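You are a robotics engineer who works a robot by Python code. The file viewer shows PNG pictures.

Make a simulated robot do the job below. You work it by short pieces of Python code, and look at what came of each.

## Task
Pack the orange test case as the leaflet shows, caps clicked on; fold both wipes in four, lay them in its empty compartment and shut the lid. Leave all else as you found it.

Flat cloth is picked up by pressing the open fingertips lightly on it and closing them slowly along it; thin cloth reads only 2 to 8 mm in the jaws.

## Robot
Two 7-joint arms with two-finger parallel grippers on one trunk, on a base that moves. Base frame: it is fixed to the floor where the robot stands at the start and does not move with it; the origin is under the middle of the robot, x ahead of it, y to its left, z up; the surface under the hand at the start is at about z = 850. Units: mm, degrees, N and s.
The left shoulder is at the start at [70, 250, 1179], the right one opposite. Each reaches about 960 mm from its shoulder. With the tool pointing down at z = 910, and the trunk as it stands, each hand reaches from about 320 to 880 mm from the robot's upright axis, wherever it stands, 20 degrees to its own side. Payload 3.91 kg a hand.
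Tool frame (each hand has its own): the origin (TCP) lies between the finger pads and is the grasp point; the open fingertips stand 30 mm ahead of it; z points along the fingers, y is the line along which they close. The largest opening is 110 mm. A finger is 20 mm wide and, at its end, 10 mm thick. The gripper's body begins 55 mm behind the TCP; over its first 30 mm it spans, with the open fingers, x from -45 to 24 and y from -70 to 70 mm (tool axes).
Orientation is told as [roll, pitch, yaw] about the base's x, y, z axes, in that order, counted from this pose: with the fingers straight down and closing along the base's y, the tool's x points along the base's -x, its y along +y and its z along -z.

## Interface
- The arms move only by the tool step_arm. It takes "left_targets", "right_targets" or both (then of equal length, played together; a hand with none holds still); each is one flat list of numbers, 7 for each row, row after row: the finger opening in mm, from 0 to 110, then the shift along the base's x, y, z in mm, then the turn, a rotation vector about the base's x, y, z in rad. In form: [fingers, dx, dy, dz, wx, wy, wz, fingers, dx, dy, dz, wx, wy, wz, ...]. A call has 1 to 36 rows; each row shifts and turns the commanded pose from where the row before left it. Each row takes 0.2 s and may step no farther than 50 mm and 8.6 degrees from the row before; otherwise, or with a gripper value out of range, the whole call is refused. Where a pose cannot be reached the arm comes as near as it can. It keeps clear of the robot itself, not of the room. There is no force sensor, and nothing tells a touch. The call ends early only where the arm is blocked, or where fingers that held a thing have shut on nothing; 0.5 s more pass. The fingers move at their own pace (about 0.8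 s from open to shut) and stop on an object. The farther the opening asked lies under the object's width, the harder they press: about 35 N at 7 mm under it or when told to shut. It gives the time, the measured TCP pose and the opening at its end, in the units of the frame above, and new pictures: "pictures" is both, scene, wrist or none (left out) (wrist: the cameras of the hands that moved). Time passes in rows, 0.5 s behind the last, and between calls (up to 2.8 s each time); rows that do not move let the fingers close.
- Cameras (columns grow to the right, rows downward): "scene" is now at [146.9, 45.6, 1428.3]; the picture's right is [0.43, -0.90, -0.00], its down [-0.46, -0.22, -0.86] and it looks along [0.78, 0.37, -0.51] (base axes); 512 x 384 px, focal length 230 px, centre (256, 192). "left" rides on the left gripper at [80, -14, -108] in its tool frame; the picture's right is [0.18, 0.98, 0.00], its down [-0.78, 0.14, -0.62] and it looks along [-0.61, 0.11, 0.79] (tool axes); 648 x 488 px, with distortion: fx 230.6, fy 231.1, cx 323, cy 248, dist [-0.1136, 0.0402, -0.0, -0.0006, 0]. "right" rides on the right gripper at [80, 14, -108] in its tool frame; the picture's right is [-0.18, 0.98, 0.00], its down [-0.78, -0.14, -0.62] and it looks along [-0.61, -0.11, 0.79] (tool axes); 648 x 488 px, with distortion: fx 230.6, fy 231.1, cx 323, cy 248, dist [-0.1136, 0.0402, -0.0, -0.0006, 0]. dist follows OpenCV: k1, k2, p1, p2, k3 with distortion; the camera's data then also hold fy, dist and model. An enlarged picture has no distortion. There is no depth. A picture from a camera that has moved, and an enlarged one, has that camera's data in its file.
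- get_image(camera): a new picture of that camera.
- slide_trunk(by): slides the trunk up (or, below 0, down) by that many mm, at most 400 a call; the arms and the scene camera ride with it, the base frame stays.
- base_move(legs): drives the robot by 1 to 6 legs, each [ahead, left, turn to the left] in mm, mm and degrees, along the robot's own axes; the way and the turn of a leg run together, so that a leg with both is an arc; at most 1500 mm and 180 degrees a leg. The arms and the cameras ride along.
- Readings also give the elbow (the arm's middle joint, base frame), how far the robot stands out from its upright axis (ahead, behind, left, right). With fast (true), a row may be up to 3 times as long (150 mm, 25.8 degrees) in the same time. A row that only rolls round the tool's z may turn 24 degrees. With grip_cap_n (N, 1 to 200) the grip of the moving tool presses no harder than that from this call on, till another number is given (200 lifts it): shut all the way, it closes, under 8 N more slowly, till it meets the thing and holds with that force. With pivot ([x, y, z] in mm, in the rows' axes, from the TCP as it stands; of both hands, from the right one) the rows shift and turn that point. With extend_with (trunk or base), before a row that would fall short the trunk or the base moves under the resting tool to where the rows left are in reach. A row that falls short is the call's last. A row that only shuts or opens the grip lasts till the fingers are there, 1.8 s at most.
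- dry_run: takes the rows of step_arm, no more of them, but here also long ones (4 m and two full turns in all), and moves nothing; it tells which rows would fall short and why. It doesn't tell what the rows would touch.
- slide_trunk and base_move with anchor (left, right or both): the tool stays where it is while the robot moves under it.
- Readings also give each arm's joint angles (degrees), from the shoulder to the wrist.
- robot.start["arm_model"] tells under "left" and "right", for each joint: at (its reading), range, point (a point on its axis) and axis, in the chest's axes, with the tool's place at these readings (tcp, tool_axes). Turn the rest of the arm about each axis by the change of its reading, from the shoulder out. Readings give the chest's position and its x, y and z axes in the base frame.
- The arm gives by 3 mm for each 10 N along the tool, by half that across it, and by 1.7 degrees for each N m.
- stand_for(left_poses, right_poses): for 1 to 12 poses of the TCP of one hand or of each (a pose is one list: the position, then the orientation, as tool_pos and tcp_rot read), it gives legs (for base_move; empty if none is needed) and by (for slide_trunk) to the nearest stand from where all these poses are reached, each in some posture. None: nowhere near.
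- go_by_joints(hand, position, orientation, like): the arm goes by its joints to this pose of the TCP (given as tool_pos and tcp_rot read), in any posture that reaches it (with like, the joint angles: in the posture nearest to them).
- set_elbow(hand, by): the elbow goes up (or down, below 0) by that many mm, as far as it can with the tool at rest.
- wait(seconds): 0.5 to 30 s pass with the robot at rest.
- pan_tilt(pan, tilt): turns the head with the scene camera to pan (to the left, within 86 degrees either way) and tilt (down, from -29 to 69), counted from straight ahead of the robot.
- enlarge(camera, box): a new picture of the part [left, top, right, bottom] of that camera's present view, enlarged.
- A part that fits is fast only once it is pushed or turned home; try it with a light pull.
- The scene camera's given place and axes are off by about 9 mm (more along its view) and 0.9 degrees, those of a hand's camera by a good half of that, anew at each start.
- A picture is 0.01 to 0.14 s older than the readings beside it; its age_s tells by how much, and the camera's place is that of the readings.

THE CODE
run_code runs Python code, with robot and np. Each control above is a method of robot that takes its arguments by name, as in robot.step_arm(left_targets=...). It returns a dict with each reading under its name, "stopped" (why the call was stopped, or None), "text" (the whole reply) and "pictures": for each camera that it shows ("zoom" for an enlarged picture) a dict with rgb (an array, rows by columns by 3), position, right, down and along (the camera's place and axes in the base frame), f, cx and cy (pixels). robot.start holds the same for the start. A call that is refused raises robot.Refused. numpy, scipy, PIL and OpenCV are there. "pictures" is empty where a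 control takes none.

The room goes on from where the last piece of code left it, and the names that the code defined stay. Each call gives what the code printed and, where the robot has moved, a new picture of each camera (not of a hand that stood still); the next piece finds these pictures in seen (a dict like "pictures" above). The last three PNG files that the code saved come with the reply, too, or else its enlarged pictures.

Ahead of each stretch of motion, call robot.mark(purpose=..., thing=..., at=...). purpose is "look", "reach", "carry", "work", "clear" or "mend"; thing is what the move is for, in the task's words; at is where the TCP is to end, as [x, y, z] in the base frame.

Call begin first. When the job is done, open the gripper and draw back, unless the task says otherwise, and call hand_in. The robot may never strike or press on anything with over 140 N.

Request:
begin()

```text
The code runs in /workdir/runs/start0.
time_s: 0.0
left_tool_pos: [517.5, 457.7, 1202.9]
left_tcp_rot: [-0.4, 0.2, 0.0]
left_gripper_width: 110.1
left_joint angles: [-19.7, 123.4, 27.8, 98.2, 121.7, -89.6, 21.9]
left_elbow: [164.2, 579.1, 1387.9]
right_tool_pos: [590.0, 14.0, 1276.9]
right_tcp_rot: [-0.1, 0.2, 0.6]
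right_gripper_width: 110.1
right_joint angles: [126.6, 9.8, -101.7, 72.0, -54.4, 96.9, -120.0]
right_elbow: [390.9, -299.0, 1412.9]
trunk travel left (down, up): [-614.0, 326.0]
robot x, y, heading: [-0.1, -0.2, 0.1]
stands out: [650.0, 290.0, 660.0, 380.0]
chest position: [4.4, 1.8, 1179.0]
chest axes: [[1.0, -0.0001, -0.0036], [0.0001, 1.0, -0.0016], [0.0036, 0.0016, 1.0]]
head pan, tilt: [25.3, 30.2]
at 0 s; pictures: scene, right, left
```

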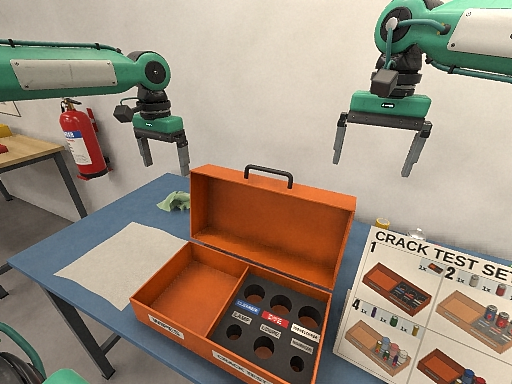

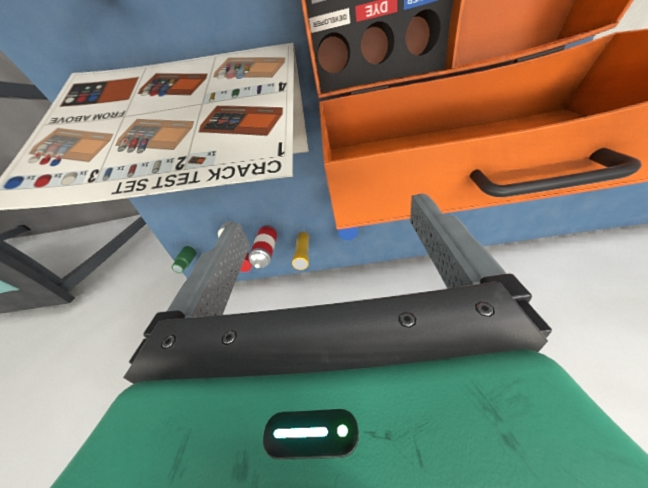

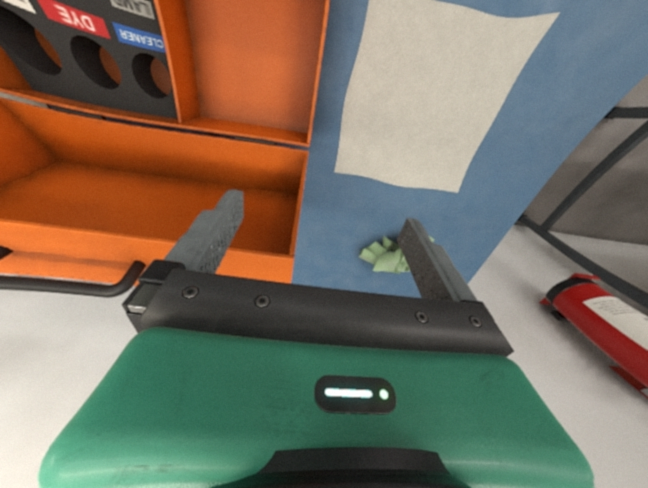

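```python
import numpy as np, cv2
from PIL import Image
print(robot.start.keys())
for k,v in robot.start.items():
    if k not in('pictures','text'): print(k,v)
def save(p,name):
    Image.fromarray(p['rgb'] if isinstance(p,dict) else p).save(name)
r=robot.enlarge(camera='scene',box=[330,215,512,384]); save(r['pictures']['zoom'],'a.png')
print({k:v for k,v in r['pictures']['zoom'].items() if k!='rgb'}, r['pictures']['zoom']['rgb'].shape)
r=robot.enlarge(camera='right',box=[0,30,320,270]); save(r['pictures']['zoom']['rgb'][::-1,::-1],'b.png')
r=robot.enlarge(camera='scene',box=[120,230,340,384]); save(r['pictures']['zoom'],'c.png')
```

```text
dict_keys(['stopped', 'text', 'time_s', 'left_tool_pos', 'left_tcp_rot', 'left_gripper_width', 'left_joint angles', 'left_elbow', 'right_tool_pos', 'right_tcp_rot', 'right_gripper_width', 'right_joint angles', 'right_elbow', 'trunk travel left (down, up)', 'robot x, y, heading', 'stands out', 'chest position', 'chest axes', 'head pan, tilt', 'pictures', 'arm_model'])
stopped None
time_s 0.0
left_tool_pos [517.5, 457.7, 1202.9]
left_tcp_rot [-0.4, 0.2, 0.0]
left_gripper_width 110.1
left_joint angles [-19.7, 123.4, 27.8, 98.2, 121.7, -89.6, 21.9]
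left_elbow [164.2, 579.1, 1387.9]
right_tool_pos [590.0, 14.0, 1276.9]
right_tcp_rot [-0.1, 0.2, 0.6]
right_gripper_width 110.1
right_joint angles [126.6, 9.8, -101.7, 72.0, -54.4, 96.9, -120.0]
right_elbow [390.9, -299.0, 1412.9]
trunk travel left (down, up) [-614.0, 326.0]
robot x, y, heading [-0.1, -0.2, 0.1]
stands out [650.0, 290.0, 660.0, 380.0]
chest position [4.4, 1.8, 1179.0]
chest axes [[1.0, -0.0001, -0.0036], [0.0001, 1.0, -0.0016], [0.0036, 0.0016, 1.0]]
head pan, tilt [25.3, 30.2]
arm_model {'left': {'at': [-19.72, 123.36, 27.82, 98.17, 121.72, -89.57, 21.86], 'range': [[-66.0, 170.0], [-23.0, 147.0], [-147.0, 147.0], [2.0, 144.0], [-164.0, 164.0], [-115.0, 115.0], [-172.0, 172.0]], 'point': [[65.7, 172.5, 0.8], [65.7, 248.1, 1.0], [87.8, 348.2, 63.3], [158.5, 576.8, 210.2], [274.7, 548.4, 220.4], [508.2, 454.7, 219.6], [508.4, 454.5, 164.6]], 'axis': [[0.0, -1.0, -0.0016], [0.9426, 0.0005, -0.334], [-0.1837, -0.8344, -0.5196], [0.1931, 0.4877, -0.8514], [-0.928, 0.3727, 0.003], [-0.3727, -0.928, 0.0016], [-0.0037, 0.0031, 1.0]], 'slides': [False, False, False, False, False, False, False], 'tcp': [508.9, 454.1, 29.6], 'tool_axes': [[-1.0, 0.0003, -0.0037], [0.0003, 1.0, -0.0031], [0.0037, -0.0031, -1.0]]}, 'right': {'at': [126.61, 9.82, -101.75, 71.98, -54.35, 96.9, -119.98], 'range': [[-66.0, 170.0], [-23.0, 147.0], [-147.0, 147.0], [2.0, 144.0], [-164.0, 164.0], [-115.0, 115.0], [-172.0, 172.0]], 'point': [[65.7, -176.3, 0.3], [65.7, -251.9, 0.2], [160.4, -272.5, 71.0], [386.4, -301.2, 235.0], [457.5, -208.0, 261.3], [580.1, 9.5, 292.5], [580.3, 9.6, 237.5]], 'axis': [[0.0, -1.0, -0.0016], [0.5992, 0.0013, -0.8006], [0.7889, -0.1714, 0.5902], [-0.5589, 0.1993, 0.8049], [0.4871, 0.8645, 0.1241], [-0.8711, 0.4911, -0.0024], [0.004, 0.0023, -1.0]], 'slides':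 [False, False, False, False, False, False, False], 'tcp': [580.8, 9.9, 102.5], 'tool_axes': [[-0.9999, -0.0099, -0.004], [-0.0099, 0.9999, 0.0022], [0.004, 0.0023, -1.0]]}}
{'position': array([ 146.9,   45.6, 1428.3]), 'right': array([ 4.268e-01, -9.043e-01, -1.000e-04]), 'down': array([-0.4578, -0.216 , -0.8624]), 'along': array([ 0.7799,  0.3682, -0.5061]), 'f': 523.0, 'cx': -69.7, 'cy': -52.3, 'age_s': 0.044} (384, 512, 3)
at 0 s; pictures: a.png, b.png, c.png
```

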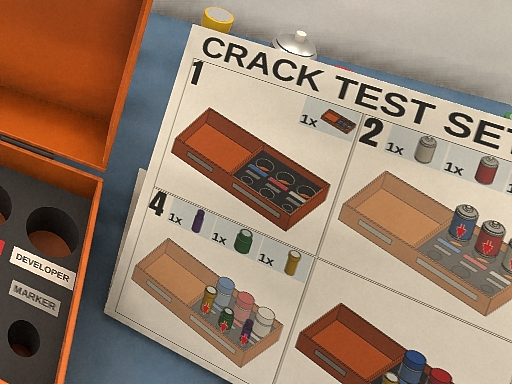

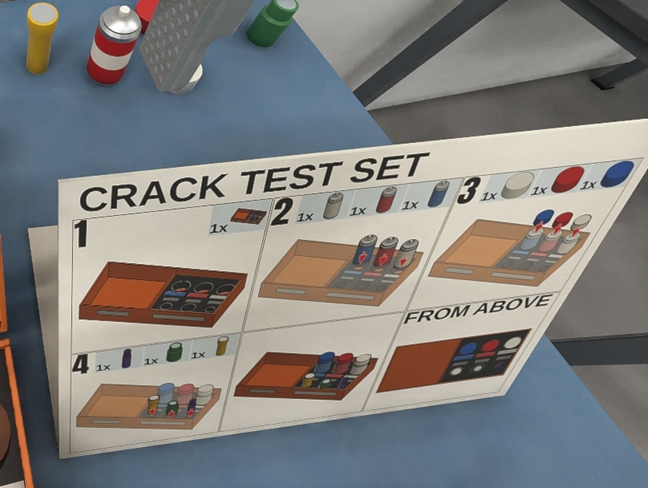

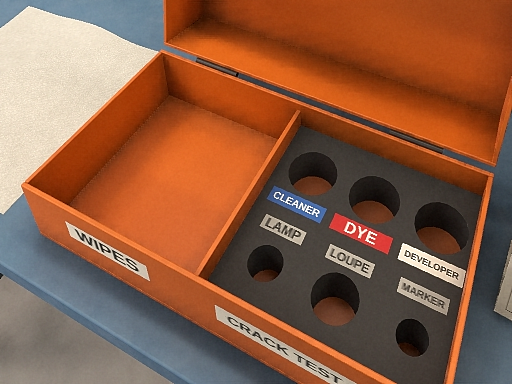

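```python
S0=robot.get_image(camera='scene')['pictures']['scene']
R0=robot.get_image(camera='right')['pictures']['right']
L0=robot.get_image(camera='left')['pictures']['left']
print({k:v for k,v in R0.items() if k!='rgb'})
r=robot.enlarge(camera='right',box=[150,190,390,300]); save(r['pictures']['zoom']['rgb'][::-1,::-1],'b.png'); R0z=r['pictures']['zoom']
robot.mark(purpose='look',thing='table, leaflet and parts',at=[590,14,1277])
r=robot.pan_tilt(pan=-20,tilt=35); S1=r['pictures']['scene']
print(r['text'])
r=robot.enlarge(camera='scene',box=[130,140,370,320]); save(r['pictures']['zoom'],'a.png')
```

```text
{'position': array([ 510.8,   27.3, 1384.7]), 'right': array([1.689e-01, 9.856e-01, 1.000e-04]), 'down': array([ 0.7785, -0.1334,  0.6133]), 'along': array([ 0.6046, -0.1035, -0.7899]), 'f': 230.6, 'cx': 323.0, 'cy': 248.0, 'fy': 231.1, 'dist': array([-0.1136,  0.0402, -0.    , -0.0006,  0.    ]), 'model': 'radial', 'age_s': 0.03}
time_s: 1.5
left_tool_pos: [517.1, 458.1, 1202.6]
left_tcp_rot: [-0.4, 0.3, 0.0]
left_gripper_width: 110.1
left_joint angles: [-19.7, 123.3, 27.8, 98.2, 121.7, -89.6, 21.8]
left_elbow: [162.8, 578.9, 1386.8]
right_tool_pos: [590.1, 13.5, 1277.1]
right_tcp_rot: [-0.1, 0.2, 0.6]
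right_gripper_width: 110.1
right_joint angles: [126.6, 9.8, -101.8, 71.9, -54.3, 97.0, -120.0]
right_elbow: [391.7, -299.0, 1412.9]
trunk travel left (down, up): [-614.0, 326.0]
robot x, y, heading: [-0.1, -0.2, 0.1]
stands out: [650.0, 290.0, 660.0, 380.0]
chest position: [4.3, 1.8, 1179.0]
chest axes: [[1.0, -0.0001, -0.0036], [0.0001, 1.0, -0.0016], [0.0036, 0.0016, 1.0]]
head pan, tilt: [-20.0, 35.0]
at 2 s; pictures: scene, b.png, a.png
```

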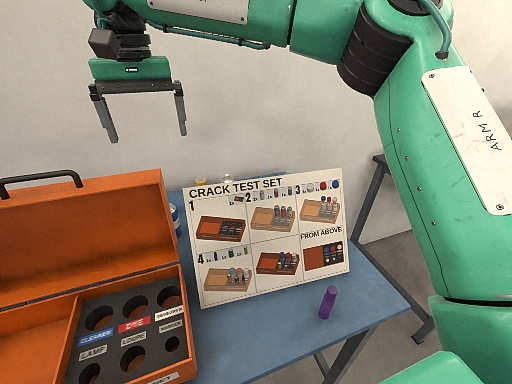

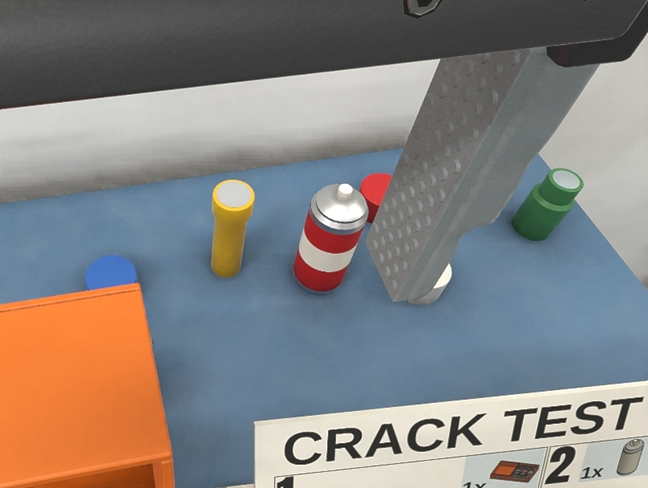

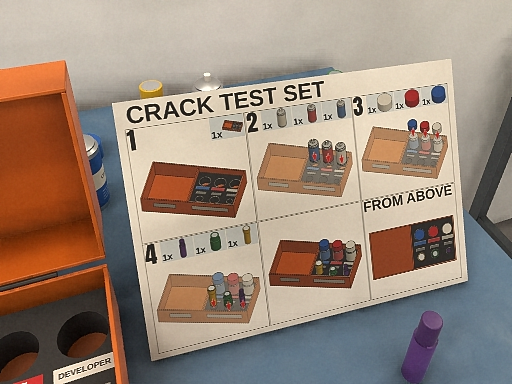

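```python
r=robot.enlarge(camera='scene',box=[240,175,350,250]); save(r['pictures']['zoom'],'a.png')
r=robot.enlarge(camera='scene',box=[190,230,355,312]); save(r['pictures']['zoom'],'b.png')
r=robot.enlarge(camera='left',box=[300,0,600,290]); save(r['pictures']['zoom'],'c.png')
```

```text
at 2 s; pictures: a.png, b.png, c.png
```

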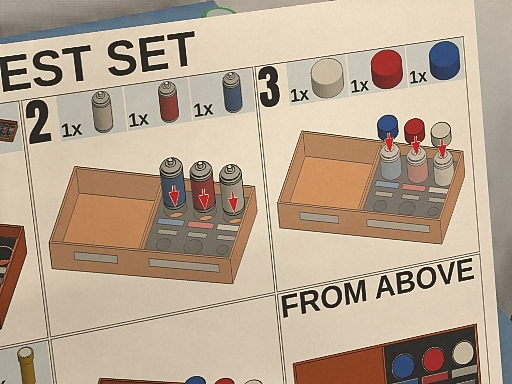

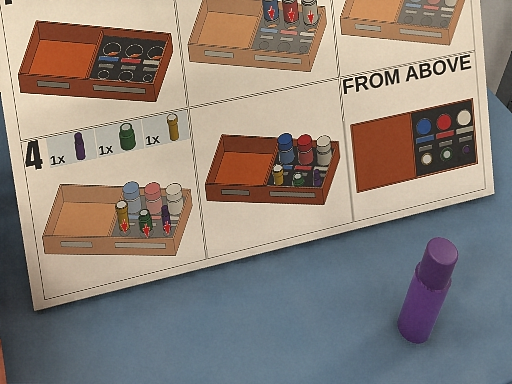

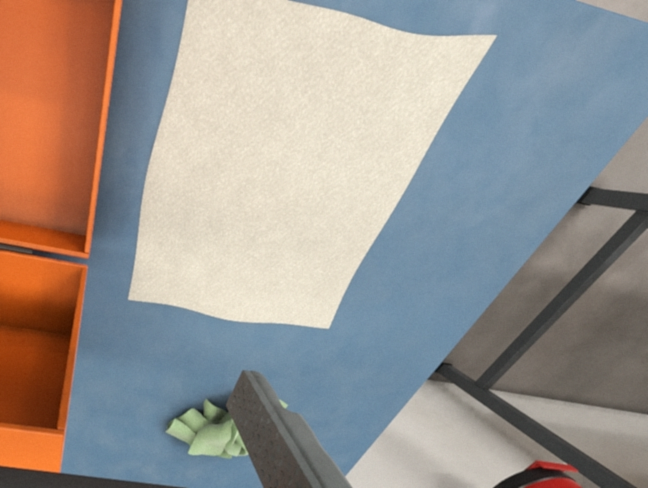

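```python
r=robot.pan_tilt(pan=48,tilt=33); S2=r['pictures']['scene']
print({k:v for k,v in S2.items() if k!='rgb'})
r=robot.enlarge(camera='scene',box=[230,150,350,240]); save(r['pictures']['zoom'],'a.png')
r=robot.enlarge(camera='scene',box=[130,170,330,320]); save(r['pictures']['zoom'],'b.png'); S2z=r['pictures']['zoom']
r=robot.enlarge(camera='scene',box=[0,60,200,210]); save(r['pictures']['zoom'],'c.png')
```

```text
{'position': array([ 121.8,   76.5, 1423.3]), 'right': array([ 0.7437, -0.6685, -0.0016]), 'down': array([-0.3674, -0.4068, -0.8363]), 'along': array([ 0.5584,  0.6226, -0.5482]), 'f': 230.2, 'cx': 256.0, 'cy': 192.0, 'age_s': 0.03}
at 3 s; pictures: scene, a.png, b.png, c.png
```

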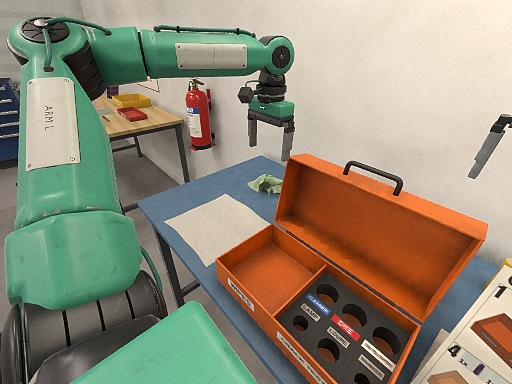

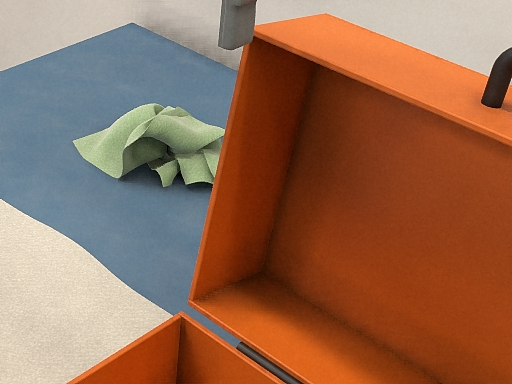

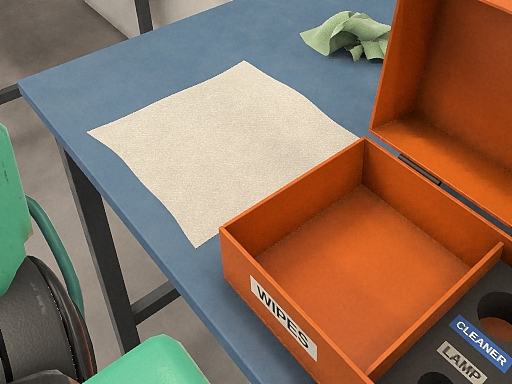

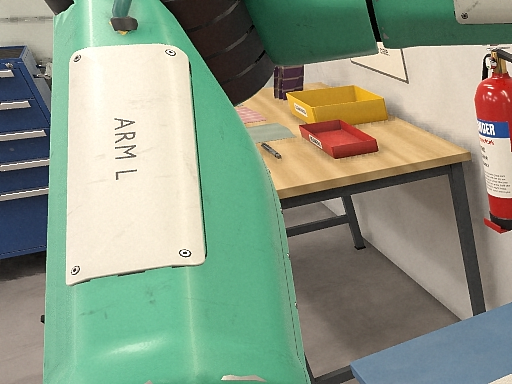

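```python
def ray(p,u,v):
    f=p['f']; fy=p.get('fy',f)
    if 'dist' in p and p['dist'] is not None and np.any(p['dist']):
        K=np.array([[f,0,p['cx']],[0,fy,p['cy']],[0,0,1.]])
        xy=cv2.undistortPointsIter(np.array([[[u,v]]],float),K,np.array(p['dist'],float),None,None,(3,100,1e-9))[0,0]
    else: xy=np.array([(u-p['cx'])/f,(v-p['cy'])/fy])
    d=np.array(p['right'])*xy[0]+np.array(p['down'])*xy[1]+np.array(p['along'])
    return np.array(p['position'],float),d/np.linalg.norm(d)
def onz(p,u,v,z=850):
    o,d=ray(p,u,v); return o+d*(z-o[2])/d[2]
def proj(p,X):
    X=np.atleast_2d(np.array(X,float))-np.array(p['position'])
    x=X@np.array(p['right']);y=X@np.array(p['down']);z=X@np.array(p['along'])
    x=x/z;y=y/z
    if 'dist' in p and p['dist'] is not None:
        k1,k2,p1,p2,k3=p['dist']; r2=x*x+y*y; s=1+k1*r2+k2*r2*r2+k3*r2**3
        x,y=x*s+2*p1*x*y+p2*(r2+2*x*x), y*s+p1*(r2+2*y*y)+2*p2*x*y
    return np.stack([p['f']*x+p['cx'],p.get('fy',p['f'])*y+p['cy']],1)
def tri(*obs):
    A=np.zeros((3,3));b=np.zeros(3);rs=[]
    for p,u,v in obs:
        o,d=ray(p,u,v);M=np.eye(3)-np.outer(d,d);A+=M;b+=M@o;rs.append((o,M))
    X=np.linalg.solve(A,b)
    return X.round(1),[round(float(np.linalg.norm(M@(X-o))),1) for o,M in rs]
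def ortho(p,x0,x1,y0,y1,z=850,s=1.5,grid=50):
    # top view: image up = +x, image left = +y
    H=int((x1-x0)*s);W=int((y1-y0)*s)
    xs=x1-(np.arange(H)+.5)/s; ys=y1-(np.arange(W)+.5)/s
    X,Y=np.meshgrid(xs,ys,indexing='ij')
    P=np.stack([X.ravel(),Y.ravel(),np.full(X.size,z)],1)
    uv=proj(p,P).astype(np.float32)
    dep=(P-p['position'])@np.array(p['along']); uv[dep<=1]=-10
    im=cv2.remap(np.ascontiguousarray(p['rgb']),uv[:,0].reshape(H,W),uv[:,1].reshape(H,W),cv2.INTER_CUBIC)
    if grid:
        ov=im.copy()
        for x in range(int(np.ceil(x0/grid)*grid),int(x1)+1,grid):
            r_=int((x1-x)*s);cv2.line(ov,(0,r_),(W,r_),(255,255,0),1)
        for y in range(int(np.ceil(y0/grid)*grid),int(y1)+1,grid):
            c=int((y1-y)*s);cv2.line(ov,(c,0),(c,H),(255,255,0),1)
        im=cv2.addWeighted(ov,.35,im,.65,0)
        for x in range(int(np.ceil(x0/grid)*grid),int(x1)+1,grid):
            cv2.putText(im,str(x),(2,int((x1-x)*s)-2),0,.38,(255,0,255),1)
        for y in range(int(np.ceil(y0/grid)*grid),int(y1)+1,grid):
            cv2.putText(im,str(y),(int((y1-y)*s)+2,H-4),0,.38,(255,0,255),1)
    return im
np.set_printoptions(precision=1,suppress=True)
save(ortho(S0,250,950,-400,850,s=.9),'a.png')
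save(ortho(R0,250,1050,-500,500,s=1),'b.png')
save(ortho(L0,250,950,100,900,s=1),'c.png')
# case corners
print('back-left rim',tri((S0,189,241),(L0,309,143),(S2,272,224)))
print('back-right rim',tri((S0,332,293),(R0,319,95),(S1,180,263)))
print('lid top right front',tri((S0,355,211),(R0,327,164)))
print('lid top right back',tri((S0,356,197),(R0,336,229),(S1,161,169)))
print('lid top left front',tri((S0,190,170),(L0,293,256),(S2,289,158)))
print('leaflet top left',tri((S0,371,226),(R0,292,176),(S1,182,188)))
print('leaflet bot left',tri((S0,333,352),(R0,292,44),(S1,201,308)))
print('leaflet bot right',tri((R0,72,72),(S1,349,272)))
print('wipe far left',tri((S0,132,222),(L0,459,192),(S2,225,193)))
print('wipe near left',tri((S0,54,274),(L0,560,13),(S2,164,222)))
```

```text
back-left rim (array([517.3, 437.9, 962.9]), [4.9, 2.1, 6.5])
back-right rim (array([532.8,  22.3, 963.3]), [11.6, 4.9, 8.1])
lid top right front (array([ 582.8,   23.2, 1156.5]), [4.2, 4.2])
lid top right back (array([ 667.1,   20.7, 1147.4]), [10.0, 3.9, 7.1])
lid top left front (array([ 566.5,  438.7, 1165.4]), [8.1, 4.4, 4.3])
leaflet top left (array([ 598.9,  -19. , 1126.9]), [10.8, 4.9, 7.1])
leaflet bot left (array([452.8,  -7.2, 883.8]), [13.0, 8.9, 7.0])
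leaflet bot right (array([ 423.5, -404.9,  888.4]), [5.2, 5.2])
wipe far left (array([558.4, 740.3, 905.4]), [3.1, 8.7, 8.6])
wipe near left (array([304.5, 754. , 887.7]), [7.8, 13.2, 9.8])
at 3 s; pictures: a.png, b.png, c.png
```

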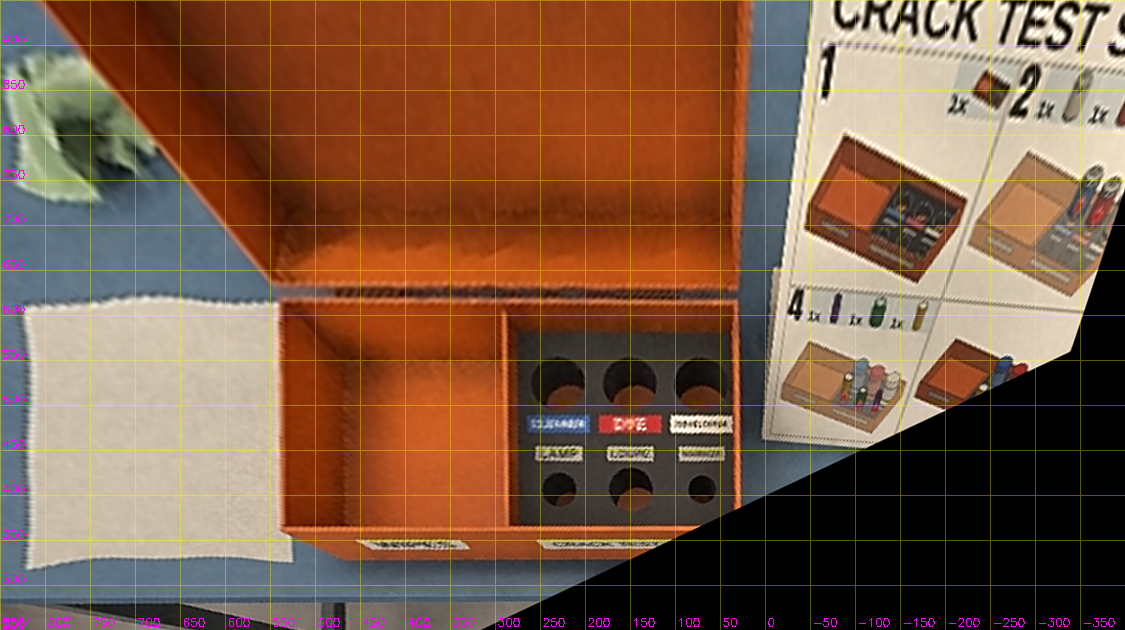

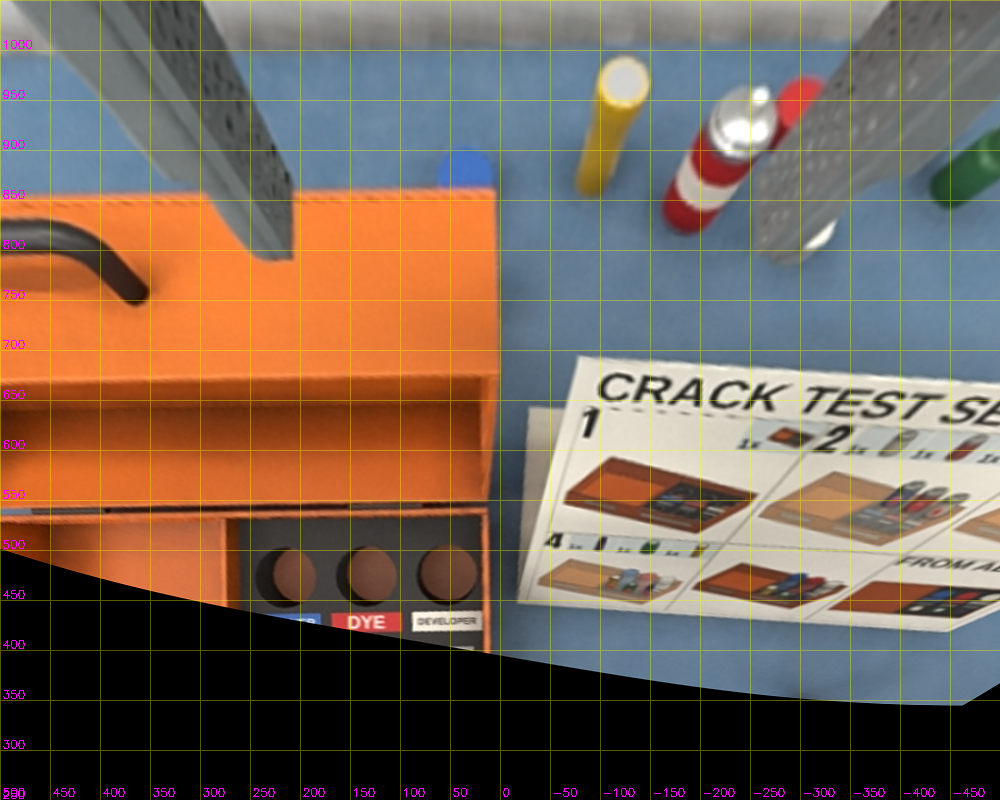

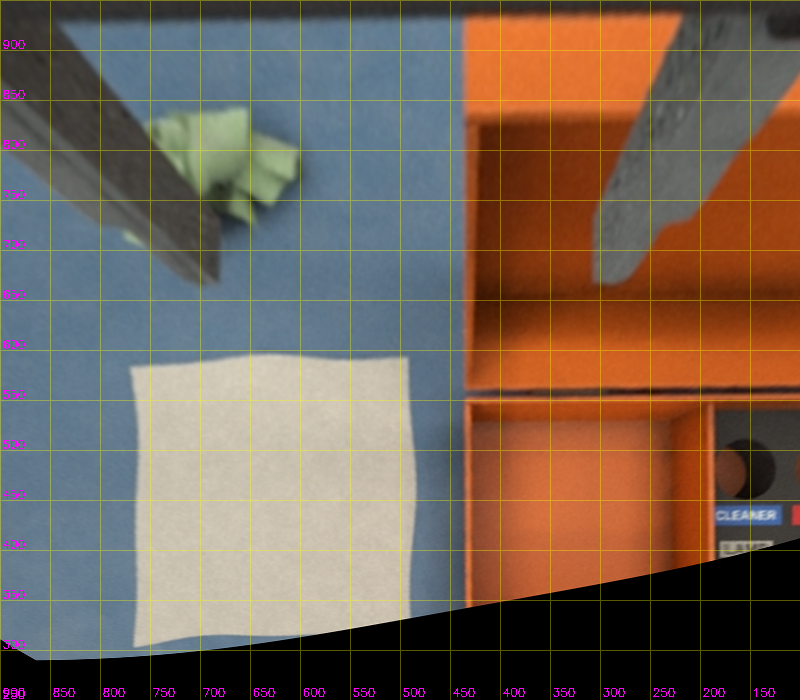

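```python
import time
def mosaic(cam,box=None,n=(3,3)):
    W,H=(512,384) if cam=='scene' else (648,488)
    if box is None: box=[0,0,W,H]
    tiles=[]
    w=(box[2]-box[0])/n[0];h=(box[3]-box[1])/n[1]
    for i in range(n[0]):
        for j in range(n[1]):
            b=[max(0,box[0]+i*w-4),max(0,box[1]+j*h-3),min(W,box[0]+(i+1)*w+4),min(H,box[1]+(j+1)*h+3)]
            tiles.append(robot.enlarge(camera=cam,box=[int(round(x)) for x in b])['pictures']['zoom'])
    return tiles
t=time.time()
TL0=mosaic('left',[0,0,648,330],(4,3)); TR0=mosaic('right',[0,0,648,330],(4,3)); TS2=mosaic('scene',[128,140,512,384],(3,3))
print(time.time()-t)
for p in TR0[:5]: print({k:v for k,v in p.items() if k!='rgb'})
```

```text
14.962696552276611
{'position': array([ 511. ,   27. , 1384.8]), 'right': array([ 0.2,  1. , -0. ]), 'down': array([ 0.8, -0.1,  0.6]), 'along': array([ 0.6, -0.1, -0.8]), 'f': 886.3, 'cx': 1289.8, 'cy': 1023.5, 'age_s': 0.049}
{'position': array([ 511. ,   27. , 1384.8]), 'right': array([ 0.2,  1. , -0. ]), 'down': array([ 0.8, -0.1,  0.6]), 'along': array([ 0.6, -0.1, -0.8]), 'f': 848.4, 'cx': 1254.0, 'cy': 571.8, 'age_s': 0.049}
{'position': array([ 511. ,   27. , 1384.8]), 'right': array([ 0.2,  1. , -0. ]), 'down': array([ 0.8, -0.1,  0.6]), 'along': array([ 0.6, -0.1, -0.8]), 'f': 848.4, 'cx': 1254.0, 'cy': 136.1, 'age_s': 0.049}
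{'position': array([ 511. ,   27. , 1384.8]), 'right': array([ 0.2,  1. , -0. ]), 'down': array([ 0.8, -0.1,  0.6]), 'along': array([ 0.6, -0.1, -0.8]), 'f': 809.4, 'cx': 628.2, 'cy': 961.1, 'age_s': 0.049}
{'position': array([ 511. ,   27. , 1384.8]), 'right': array([ 0.2,  1. , -0. ]), 'down': array([ 0.8, -0.1,  0.6]), 'along': array([ 0.6, -0.1, -0.8]), 'f': 815.7, 'cx': 629.1, 'cy': 556.4, 'age_s': 0.049}
at 3 s; pictures: 050_zoom.png, 051_zoom.png, 052_zoom.png
```

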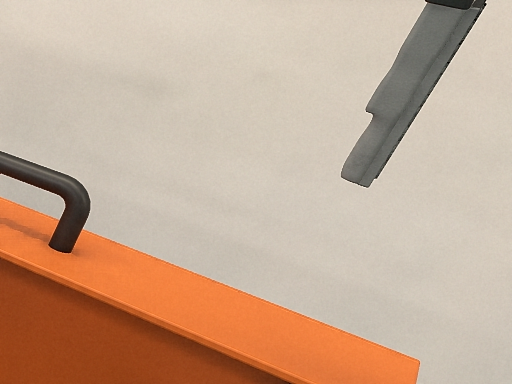

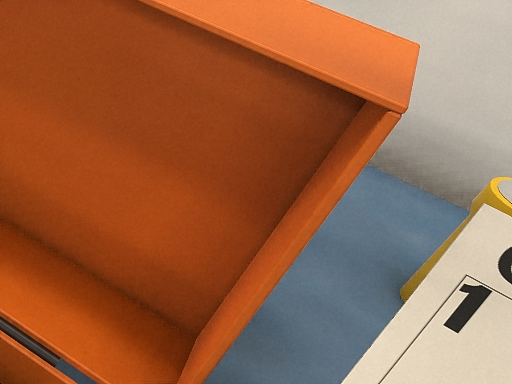

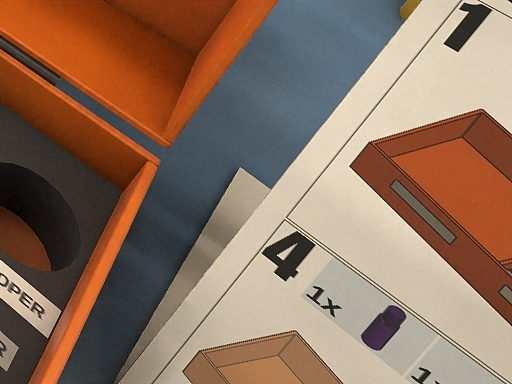

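```python
def stitch(tiles,F=None):
    if F is None: F=float(np.median([t['f'] for t in tiles]))
    xs=[];ys=[]
    for t in tiles:
        h,w=t['rgb'].shape[:2]
        xs+=[(0-t['cx'])/t['f'],(w-t['cx'])/t['f']];ys+=[(0-t['cy'])/t['f'],(h-t['cy'])/t['f']]
    cx=-min(xs)*F;cy=-min(ys)*F;W=int((max(xs)-min(xs))*F);H=int((max(ys)-min(ys))*F)
    out=np.zeros((H,W,3),np.uint8)
    for t in tiles:
        s=F/t['f'];M=np.array([[s,0,cx-s*t['cx']],[0,s,cy-s*t['cy']]])
        im=cv2.warpAffine(np.ascontiguousarray(t['rgb']),M,(W,H),flags=cv2.INTER_CUBIC)
        m=np.zeros(t['rgb'].shape[:2],np.uint8);m[2:-2,2:-2]=255
        m=cv2.warpAffine(m,M,(W,H),flags=cv2.INTER_NEAREST)
        out[m>0]=im[m>0]
    p={k:tiles[0][k] for k in('position','right','down','along')}
    p.update(rgb=out,f=F,cx=cx,cy=cy);return p
HL0=stitch(TL0);HR0=stitch(TR0);HS2=stitch(TS2)
HL0['cam']='left';HR0['cam']='right';HS2['cam']='scene'
r=robot.pan_tilt(pan=5,tilt=42); S3=r['pictures']['scene']
HS3=stitch(mosaic('scene',[0,40,512,384],(4,4)),800);HS3['cam']='scene'
for p in(HL0,HR0,HS2,HS3):print(p['rgb'].shape,p['f'])
save(HL0,'HL0.png');save(HR0,'HR0.png');save(HS2,'HS2.png');save(HS3,'HS3.png')
```

```text
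(1347, 2485, 3) 836.75
(1347, 2485, 3) 836.75
(958, 1460, 3) 866.6
(1223, 1779, 3) 800
at 5 s; pictures: scene, HS2.png, HS3.png
```

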